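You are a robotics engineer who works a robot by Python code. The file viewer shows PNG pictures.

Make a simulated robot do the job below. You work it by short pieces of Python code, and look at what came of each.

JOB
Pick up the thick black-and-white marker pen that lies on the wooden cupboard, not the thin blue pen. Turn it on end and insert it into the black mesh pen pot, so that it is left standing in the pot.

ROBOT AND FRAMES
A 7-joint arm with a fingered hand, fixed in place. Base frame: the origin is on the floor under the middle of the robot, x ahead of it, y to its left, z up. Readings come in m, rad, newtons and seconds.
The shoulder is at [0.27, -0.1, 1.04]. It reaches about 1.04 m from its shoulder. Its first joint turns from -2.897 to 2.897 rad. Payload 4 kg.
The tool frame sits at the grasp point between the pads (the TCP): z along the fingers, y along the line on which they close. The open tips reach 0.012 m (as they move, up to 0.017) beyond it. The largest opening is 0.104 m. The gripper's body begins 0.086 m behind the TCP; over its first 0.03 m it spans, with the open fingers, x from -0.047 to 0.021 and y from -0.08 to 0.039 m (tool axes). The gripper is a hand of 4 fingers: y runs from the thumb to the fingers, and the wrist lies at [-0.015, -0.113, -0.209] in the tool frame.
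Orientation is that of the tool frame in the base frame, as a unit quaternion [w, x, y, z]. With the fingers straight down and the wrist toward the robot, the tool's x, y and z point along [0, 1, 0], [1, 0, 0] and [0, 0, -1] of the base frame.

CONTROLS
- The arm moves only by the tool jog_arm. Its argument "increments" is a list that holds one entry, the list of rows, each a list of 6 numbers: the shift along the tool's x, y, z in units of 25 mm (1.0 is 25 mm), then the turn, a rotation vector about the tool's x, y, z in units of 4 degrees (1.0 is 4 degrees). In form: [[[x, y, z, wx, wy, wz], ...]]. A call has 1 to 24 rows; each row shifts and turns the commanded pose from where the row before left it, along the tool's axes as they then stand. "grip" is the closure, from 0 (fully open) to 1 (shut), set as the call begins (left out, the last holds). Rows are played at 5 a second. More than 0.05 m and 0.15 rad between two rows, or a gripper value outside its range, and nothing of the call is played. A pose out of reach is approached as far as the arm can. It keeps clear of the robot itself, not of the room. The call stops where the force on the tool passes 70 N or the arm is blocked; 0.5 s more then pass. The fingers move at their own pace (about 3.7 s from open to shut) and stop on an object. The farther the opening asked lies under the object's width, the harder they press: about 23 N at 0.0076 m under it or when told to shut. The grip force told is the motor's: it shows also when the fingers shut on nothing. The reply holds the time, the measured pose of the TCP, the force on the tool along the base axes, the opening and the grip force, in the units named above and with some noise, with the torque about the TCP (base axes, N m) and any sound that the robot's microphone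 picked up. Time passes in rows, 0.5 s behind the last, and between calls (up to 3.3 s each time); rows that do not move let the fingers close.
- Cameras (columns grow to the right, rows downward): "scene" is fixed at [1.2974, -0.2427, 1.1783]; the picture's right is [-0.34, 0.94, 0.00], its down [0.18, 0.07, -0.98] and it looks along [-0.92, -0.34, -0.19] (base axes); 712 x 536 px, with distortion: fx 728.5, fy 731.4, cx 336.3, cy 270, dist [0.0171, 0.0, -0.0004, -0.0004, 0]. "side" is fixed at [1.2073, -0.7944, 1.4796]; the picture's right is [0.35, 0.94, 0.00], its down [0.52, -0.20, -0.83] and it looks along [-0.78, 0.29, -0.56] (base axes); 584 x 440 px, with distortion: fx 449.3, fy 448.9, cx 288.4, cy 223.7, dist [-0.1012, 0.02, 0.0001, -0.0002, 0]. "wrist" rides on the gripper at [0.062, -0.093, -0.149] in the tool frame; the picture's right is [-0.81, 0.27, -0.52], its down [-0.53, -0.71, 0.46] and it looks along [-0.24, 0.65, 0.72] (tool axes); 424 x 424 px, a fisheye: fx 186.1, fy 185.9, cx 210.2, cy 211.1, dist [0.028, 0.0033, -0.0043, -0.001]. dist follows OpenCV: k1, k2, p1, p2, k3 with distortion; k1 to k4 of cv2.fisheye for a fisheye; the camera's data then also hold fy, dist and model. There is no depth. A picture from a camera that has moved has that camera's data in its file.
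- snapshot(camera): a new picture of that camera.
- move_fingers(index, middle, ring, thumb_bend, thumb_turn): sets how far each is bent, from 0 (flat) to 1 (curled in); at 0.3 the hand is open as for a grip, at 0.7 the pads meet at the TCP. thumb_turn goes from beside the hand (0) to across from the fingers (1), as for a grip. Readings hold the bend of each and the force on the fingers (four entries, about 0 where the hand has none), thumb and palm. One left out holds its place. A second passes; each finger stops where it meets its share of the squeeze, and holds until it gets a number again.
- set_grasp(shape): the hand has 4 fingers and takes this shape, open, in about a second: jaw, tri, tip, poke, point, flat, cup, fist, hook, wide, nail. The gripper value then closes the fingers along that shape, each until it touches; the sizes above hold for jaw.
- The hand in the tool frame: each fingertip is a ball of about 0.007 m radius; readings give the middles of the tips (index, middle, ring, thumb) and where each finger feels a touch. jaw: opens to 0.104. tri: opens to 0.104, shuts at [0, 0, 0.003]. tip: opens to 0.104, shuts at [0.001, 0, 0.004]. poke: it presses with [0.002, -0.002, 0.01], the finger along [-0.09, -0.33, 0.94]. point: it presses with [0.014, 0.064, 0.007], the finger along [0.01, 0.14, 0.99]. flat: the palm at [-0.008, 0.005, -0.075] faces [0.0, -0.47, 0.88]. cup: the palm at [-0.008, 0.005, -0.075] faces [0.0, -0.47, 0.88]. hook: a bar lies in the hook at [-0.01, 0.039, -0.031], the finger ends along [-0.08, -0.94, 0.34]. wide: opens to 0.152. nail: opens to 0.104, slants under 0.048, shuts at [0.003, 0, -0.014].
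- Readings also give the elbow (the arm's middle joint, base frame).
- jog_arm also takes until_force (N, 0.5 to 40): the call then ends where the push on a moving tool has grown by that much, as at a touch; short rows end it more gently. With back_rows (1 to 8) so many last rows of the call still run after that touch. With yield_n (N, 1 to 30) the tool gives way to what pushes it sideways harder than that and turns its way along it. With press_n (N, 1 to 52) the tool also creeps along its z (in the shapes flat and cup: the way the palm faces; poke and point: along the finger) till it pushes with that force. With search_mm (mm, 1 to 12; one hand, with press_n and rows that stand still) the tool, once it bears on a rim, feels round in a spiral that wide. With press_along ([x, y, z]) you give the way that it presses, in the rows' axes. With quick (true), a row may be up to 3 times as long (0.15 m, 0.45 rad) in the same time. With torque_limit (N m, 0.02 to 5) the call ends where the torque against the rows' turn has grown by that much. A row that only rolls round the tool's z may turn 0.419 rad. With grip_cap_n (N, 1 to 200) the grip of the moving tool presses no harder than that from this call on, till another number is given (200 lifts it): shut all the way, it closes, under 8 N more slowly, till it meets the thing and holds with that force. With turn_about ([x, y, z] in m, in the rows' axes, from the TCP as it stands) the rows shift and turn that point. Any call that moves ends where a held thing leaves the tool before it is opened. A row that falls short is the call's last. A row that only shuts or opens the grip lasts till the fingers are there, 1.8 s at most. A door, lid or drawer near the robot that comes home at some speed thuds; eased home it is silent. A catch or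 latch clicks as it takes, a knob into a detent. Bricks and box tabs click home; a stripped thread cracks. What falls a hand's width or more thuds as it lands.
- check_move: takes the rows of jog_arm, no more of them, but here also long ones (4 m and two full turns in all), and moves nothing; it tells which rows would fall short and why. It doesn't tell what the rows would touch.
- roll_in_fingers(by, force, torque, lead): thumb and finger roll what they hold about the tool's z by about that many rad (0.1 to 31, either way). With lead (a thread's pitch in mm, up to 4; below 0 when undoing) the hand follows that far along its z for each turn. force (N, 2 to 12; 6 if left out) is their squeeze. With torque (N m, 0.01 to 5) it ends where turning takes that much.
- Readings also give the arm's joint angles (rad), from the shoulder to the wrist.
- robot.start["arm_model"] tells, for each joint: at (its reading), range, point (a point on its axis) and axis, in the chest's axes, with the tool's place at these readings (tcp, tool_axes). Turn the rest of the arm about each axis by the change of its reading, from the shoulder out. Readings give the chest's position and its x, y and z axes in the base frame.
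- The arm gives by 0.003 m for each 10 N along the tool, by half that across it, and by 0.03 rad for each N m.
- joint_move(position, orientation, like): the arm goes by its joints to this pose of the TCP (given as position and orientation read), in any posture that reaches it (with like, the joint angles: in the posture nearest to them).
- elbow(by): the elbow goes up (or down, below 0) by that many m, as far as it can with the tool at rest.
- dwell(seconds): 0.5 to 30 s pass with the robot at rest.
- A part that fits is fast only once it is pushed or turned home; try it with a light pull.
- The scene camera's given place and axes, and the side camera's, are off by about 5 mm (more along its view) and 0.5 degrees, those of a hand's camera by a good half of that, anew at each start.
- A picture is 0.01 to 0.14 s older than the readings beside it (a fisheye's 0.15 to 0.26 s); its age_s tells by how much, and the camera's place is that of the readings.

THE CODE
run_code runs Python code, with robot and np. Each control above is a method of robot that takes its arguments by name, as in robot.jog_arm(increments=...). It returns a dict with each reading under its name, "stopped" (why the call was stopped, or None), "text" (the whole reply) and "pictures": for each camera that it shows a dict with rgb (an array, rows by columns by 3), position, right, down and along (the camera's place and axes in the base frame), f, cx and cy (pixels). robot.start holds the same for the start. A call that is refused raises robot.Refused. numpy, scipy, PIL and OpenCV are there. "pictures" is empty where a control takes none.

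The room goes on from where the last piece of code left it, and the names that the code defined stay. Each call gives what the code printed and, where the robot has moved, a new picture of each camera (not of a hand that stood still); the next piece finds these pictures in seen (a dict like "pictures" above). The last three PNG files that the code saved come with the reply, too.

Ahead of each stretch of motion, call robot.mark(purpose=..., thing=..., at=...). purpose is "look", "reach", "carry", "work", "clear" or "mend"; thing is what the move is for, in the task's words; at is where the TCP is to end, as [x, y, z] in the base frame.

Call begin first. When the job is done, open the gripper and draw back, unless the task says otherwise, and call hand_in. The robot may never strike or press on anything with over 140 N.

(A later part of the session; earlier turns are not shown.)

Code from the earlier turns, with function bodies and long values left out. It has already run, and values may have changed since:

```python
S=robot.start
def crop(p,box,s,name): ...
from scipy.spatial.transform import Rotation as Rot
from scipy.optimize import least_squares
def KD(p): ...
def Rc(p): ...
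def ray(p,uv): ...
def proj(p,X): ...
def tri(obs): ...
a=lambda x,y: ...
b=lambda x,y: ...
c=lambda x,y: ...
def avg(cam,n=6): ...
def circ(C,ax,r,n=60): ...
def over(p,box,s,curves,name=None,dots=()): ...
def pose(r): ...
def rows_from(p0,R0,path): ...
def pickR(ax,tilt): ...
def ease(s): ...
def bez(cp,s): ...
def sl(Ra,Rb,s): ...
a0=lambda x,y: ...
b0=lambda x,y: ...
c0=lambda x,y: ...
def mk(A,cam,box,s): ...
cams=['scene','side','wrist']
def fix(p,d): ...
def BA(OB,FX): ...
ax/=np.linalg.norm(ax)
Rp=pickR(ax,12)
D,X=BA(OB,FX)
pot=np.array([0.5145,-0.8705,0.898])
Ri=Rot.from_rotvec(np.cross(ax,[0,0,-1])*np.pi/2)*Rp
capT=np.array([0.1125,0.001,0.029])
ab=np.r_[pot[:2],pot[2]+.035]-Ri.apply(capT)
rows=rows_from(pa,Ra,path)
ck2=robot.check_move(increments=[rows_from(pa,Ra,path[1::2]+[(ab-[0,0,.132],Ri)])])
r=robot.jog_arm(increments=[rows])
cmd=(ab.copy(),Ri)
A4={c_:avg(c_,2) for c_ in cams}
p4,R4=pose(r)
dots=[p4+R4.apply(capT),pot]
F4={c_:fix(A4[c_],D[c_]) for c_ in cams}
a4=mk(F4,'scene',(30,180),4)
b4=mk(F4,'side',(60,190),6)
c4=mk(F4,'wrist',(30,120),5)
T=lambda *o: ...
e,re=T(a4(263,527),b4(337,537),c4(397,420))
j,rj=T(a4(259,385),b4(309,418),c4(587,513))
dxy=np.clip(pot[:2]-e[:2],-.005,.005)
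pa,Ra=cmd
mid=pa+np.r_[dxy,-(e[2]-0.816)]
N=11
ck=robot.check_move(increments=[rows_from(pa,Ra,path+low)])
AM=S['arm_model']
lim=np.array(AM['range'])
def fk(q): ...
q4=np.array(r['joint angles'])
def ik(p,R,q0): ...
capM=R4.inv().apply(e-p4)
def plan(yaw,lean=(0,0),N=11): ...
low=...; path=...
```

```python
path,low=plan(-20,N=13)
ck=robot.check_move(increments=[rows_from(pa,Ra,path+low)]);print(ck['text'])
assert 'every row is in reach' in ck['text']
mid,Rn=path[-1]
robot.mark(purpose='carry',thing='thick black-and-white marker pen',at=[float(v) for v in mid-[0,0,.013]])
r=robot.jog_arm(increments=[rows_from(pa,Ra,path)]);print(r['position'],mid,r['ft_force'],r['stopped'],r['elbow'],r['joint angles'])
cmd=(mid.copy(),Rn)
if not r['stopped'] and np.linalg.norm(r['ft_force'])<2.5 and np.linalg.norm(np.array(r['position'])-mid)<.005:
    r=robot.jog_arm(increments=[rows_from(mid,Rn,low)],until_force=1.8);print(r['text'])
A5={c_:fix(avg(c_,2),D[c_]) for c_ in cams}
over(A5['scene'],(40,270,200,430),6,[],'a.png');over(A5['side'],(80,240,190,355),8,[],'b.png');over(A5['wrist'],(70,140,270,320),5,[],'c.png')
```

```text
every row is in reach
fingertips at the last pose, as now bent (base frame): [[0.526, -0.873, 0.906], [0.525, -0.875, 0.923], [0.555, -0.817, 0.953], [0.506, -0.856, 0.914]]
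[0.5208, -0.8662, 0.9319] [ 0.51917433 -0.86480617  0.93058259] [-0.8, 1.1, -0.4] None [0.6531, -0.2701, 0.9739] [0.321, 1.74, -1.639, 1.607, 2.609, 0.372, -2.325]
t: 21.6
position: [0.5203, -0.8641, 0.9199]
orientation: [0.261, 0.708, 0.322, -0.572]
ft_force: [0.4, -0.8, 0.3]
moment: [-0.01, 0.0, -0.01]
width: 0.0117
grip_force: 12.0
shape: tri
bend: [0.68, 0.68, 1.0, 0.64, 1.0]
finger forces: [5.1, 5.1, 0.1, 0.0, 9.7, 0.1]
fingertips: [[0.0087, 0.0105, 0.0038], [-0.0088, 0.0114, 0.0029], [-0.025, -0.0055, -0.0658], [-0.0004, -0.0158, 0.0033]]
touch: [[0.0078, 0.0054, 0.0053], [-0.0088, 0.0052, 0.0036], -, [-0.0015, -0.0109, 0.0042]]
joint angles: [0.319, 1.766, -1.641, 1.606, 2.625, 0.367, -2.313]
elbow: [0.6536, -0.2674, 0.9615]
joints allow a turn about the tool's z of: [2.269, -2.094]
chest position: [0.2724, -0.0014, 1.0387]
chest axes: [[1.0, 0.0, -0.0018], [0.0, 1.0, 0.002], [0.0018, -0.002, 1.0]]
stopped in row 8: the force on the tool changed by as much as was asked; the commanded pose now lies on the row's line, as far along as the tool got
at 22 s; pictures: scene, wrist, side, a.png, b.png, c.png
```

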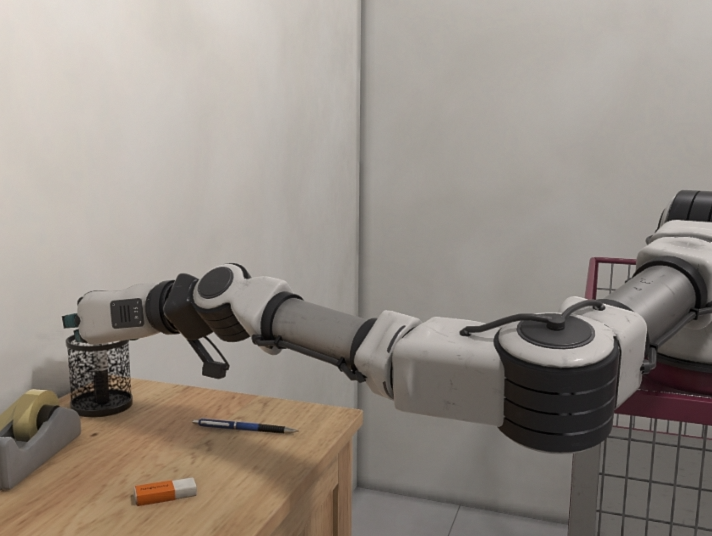

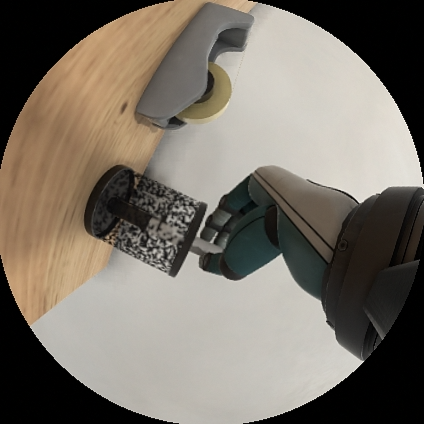

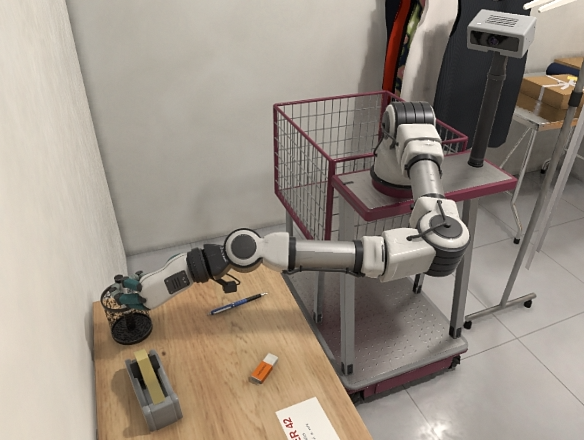

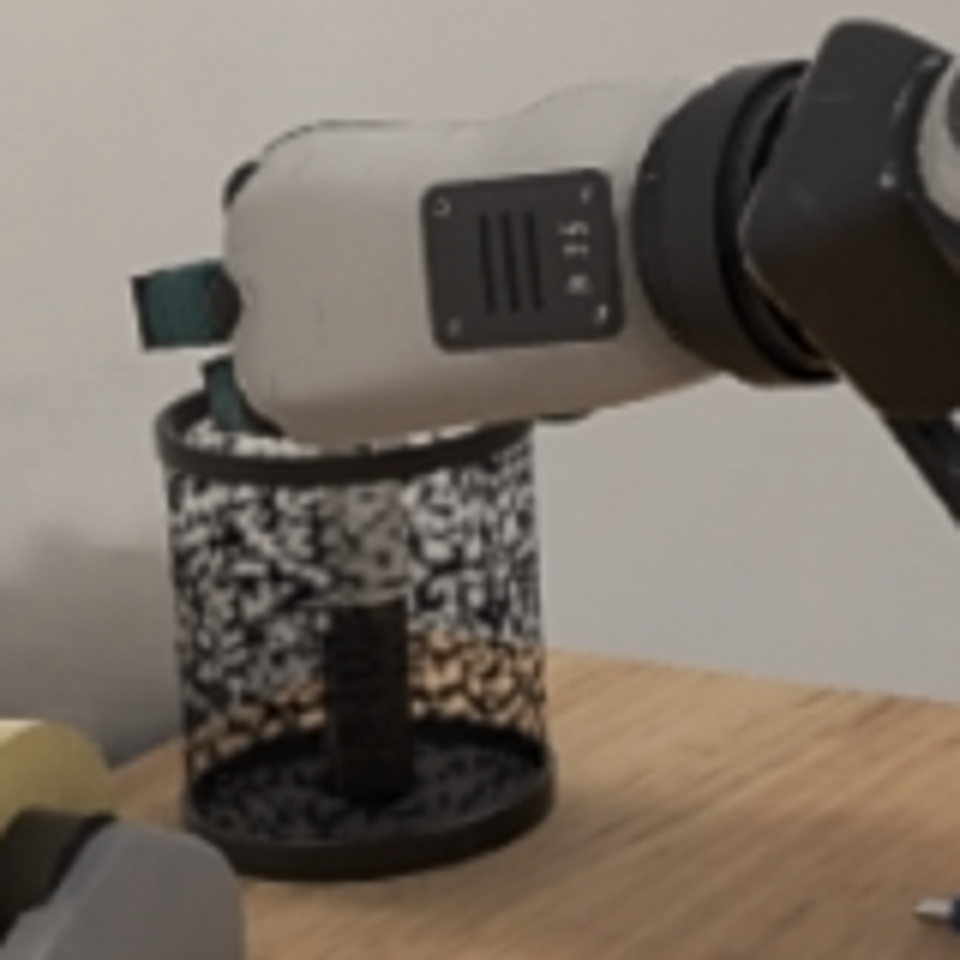

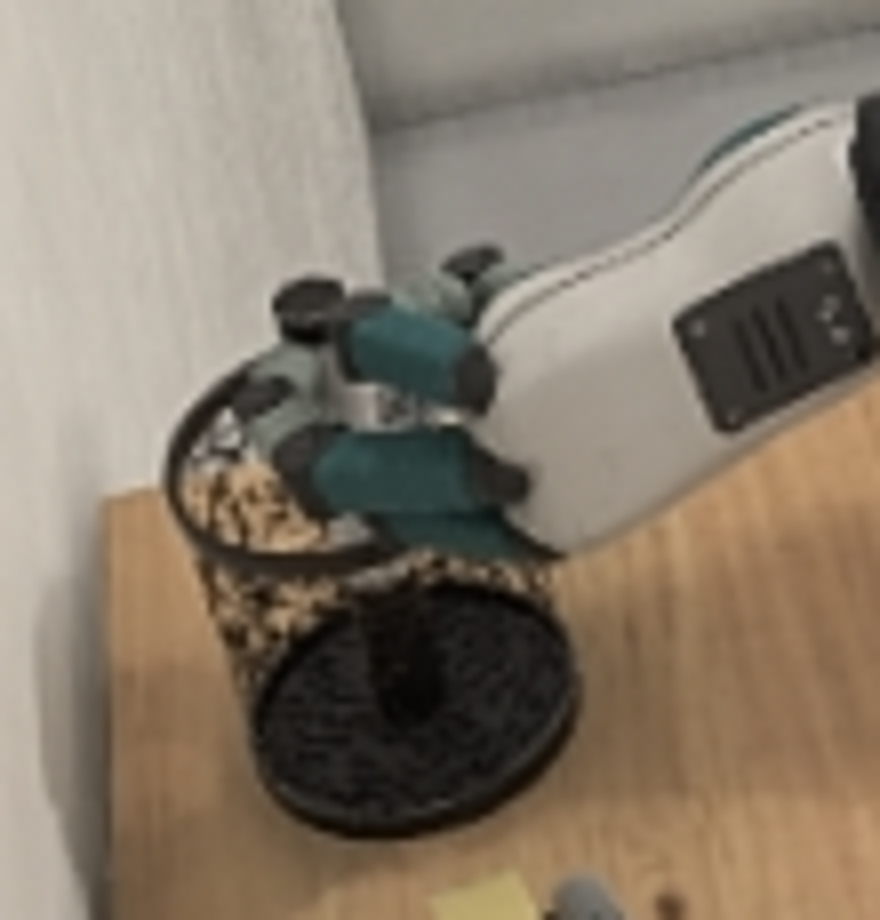

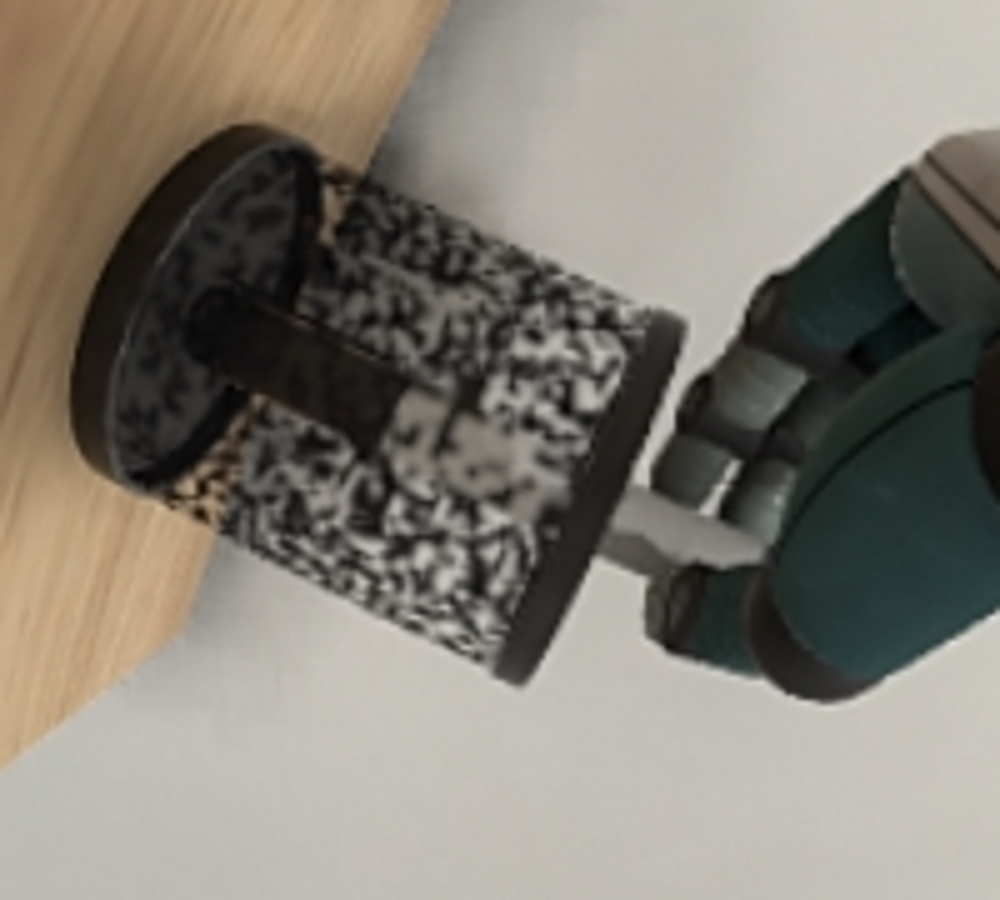

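```python
pa=np.array(r['position']);Ra=Rn
end=pa+[.035,.075,.125]
N=11
path=[(bez([pa,pa+[0,0,.06],pa+[.008,.02,.105],end],ease(i/N)),Ra) for i in range(1,N+1)]
rows=[[0.]*6]*6+rows_from(pa,Ra,path)
ck=robot.check_move(increments=[rows]);print(ck['text'])
assert 'every row is in reach' in ck['text']
robot.mark(purpose='clear',thing='thick black-and-white marker pen',at=[float(v) for v in end])
r=robot.jog_arm(increments=[rows],grip=0.5);print(r['text'])
A6={c_:fix(avg(c_,2),D[c_]) for c_ in cams}
cs=[circ(pot,[0,0,1],.04)]
over(A6['scene'],(40,270,200,430),6,cs,'a.png');over(A6['side'],(80,240,190,355),8,cs,'b.png');over(A6['wrist'],(0,80,200,260),5,[],'c.png')
```

```text
every row is in reach
fingertips at the last pose, as now bent (base frame): [[0.561, -0.798, 1.036], [0.56, -0.8, 1.053], [0.589, -0.742, 1.083], [0.54, -0.781, 1.045]]
t: 26.6
position: [0.5548, -0.7888, 1.0456]
orientation: [0.261, 0.708, 0.322, -0.572]
ft_force: [-0.5, 0.7, -1.2]
moment: [-0.02, 0.02, 0.01]
width: 0.0515
grip_force: 0.0
shape: tri
bend: [0.5, 0.5, 0.95, 0.5, 1.0]
finger forces: [0.1, 0.1, 0.0, 0.0, 0.1, 0.0]
fingertips: [[0.0089, 0.0326, 0.0032], [-0.009, 0.0331, 0.0043], [-0.0258, -0.007, -0.0557], [-0.0005, -0.033, 0.0024]]
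joint angles: [0.126, 1.482, -1.648, 1.768, 2.344, 0.349, -2.332]
elbow: [0.6826, -0.1939, 1.0822]
joints allow a turn about the tool's z of: [6.109, -2.793]
chest position: [0.2724, -0.0011, 1.0387]
chest axes: [[1.0, 0.0001, -0.0019], [-0.0001, 1.0, 0.0017], [0.0019, -0.0017, 1.0]]
at 27 s; pictures: scene, wrist, side, a.png, b.png, c.png
```

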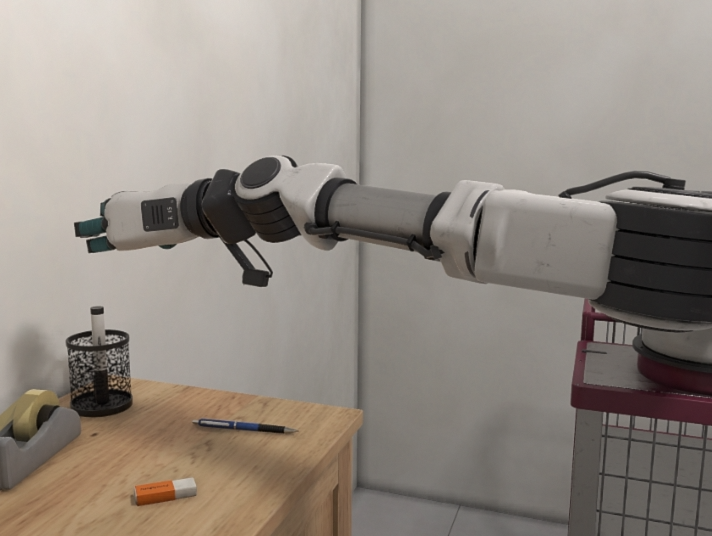

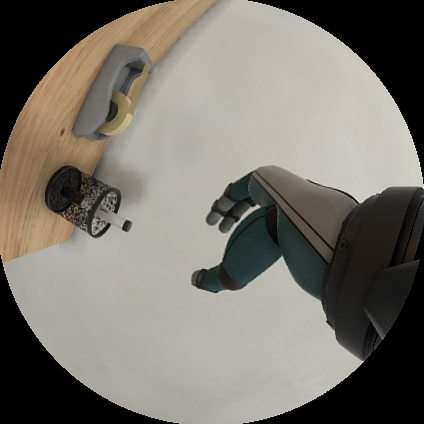

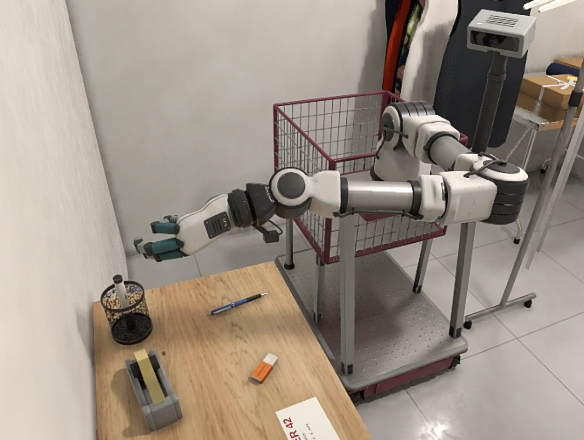

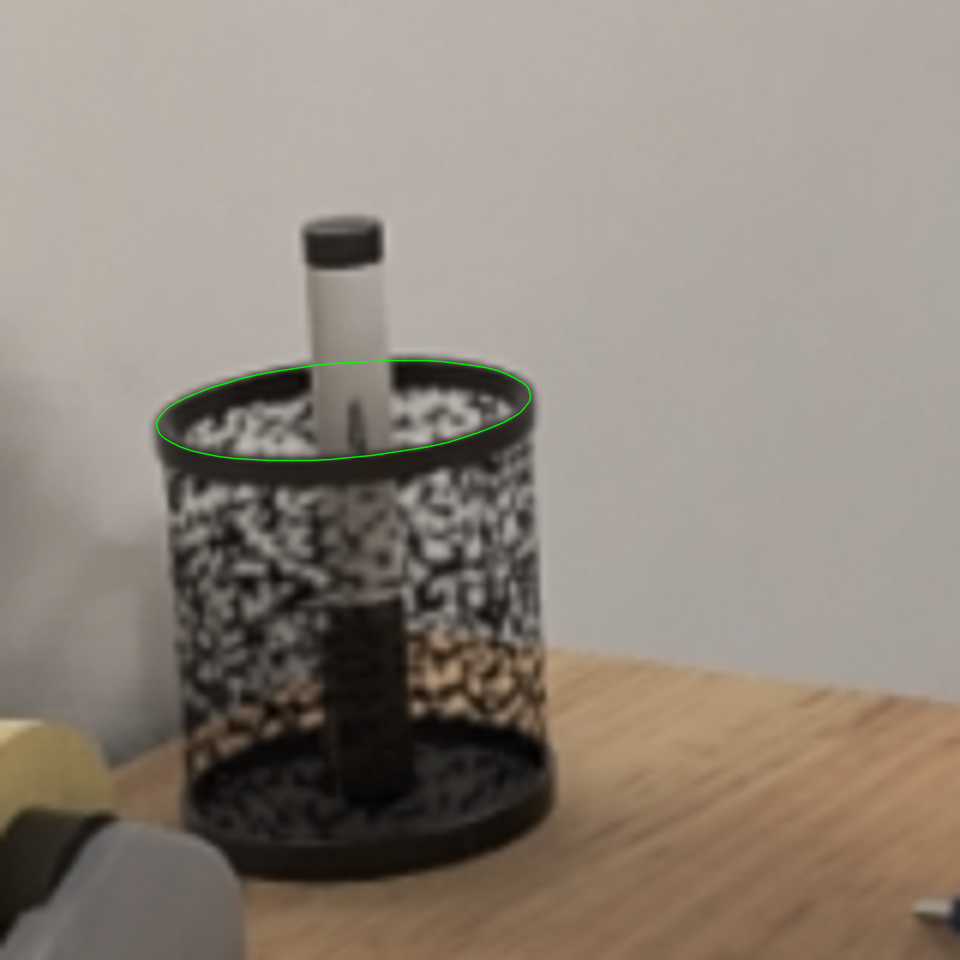

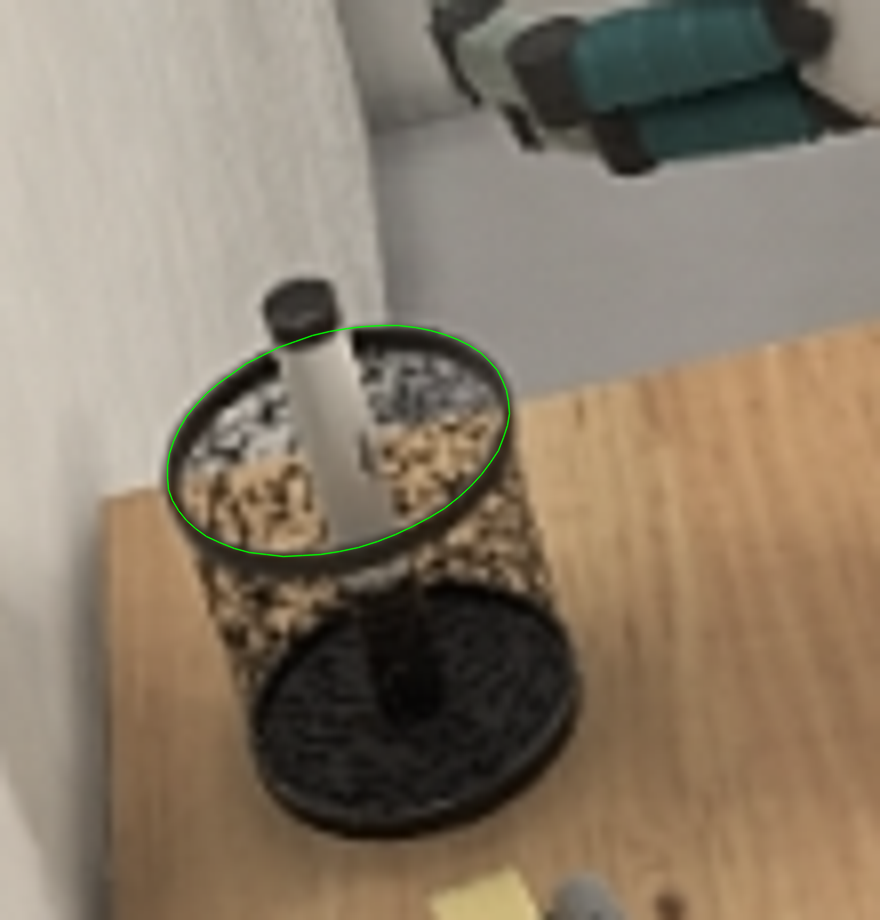

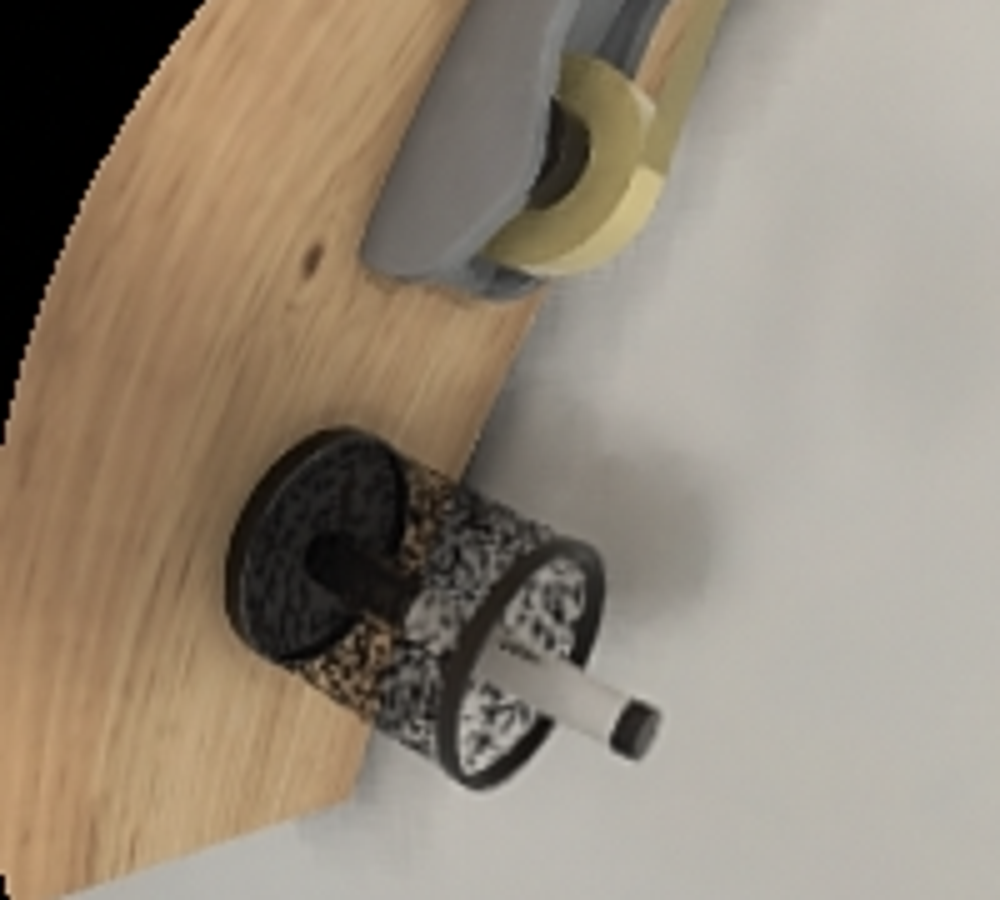

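Request:
hand_in()

```text
Handed in.
```

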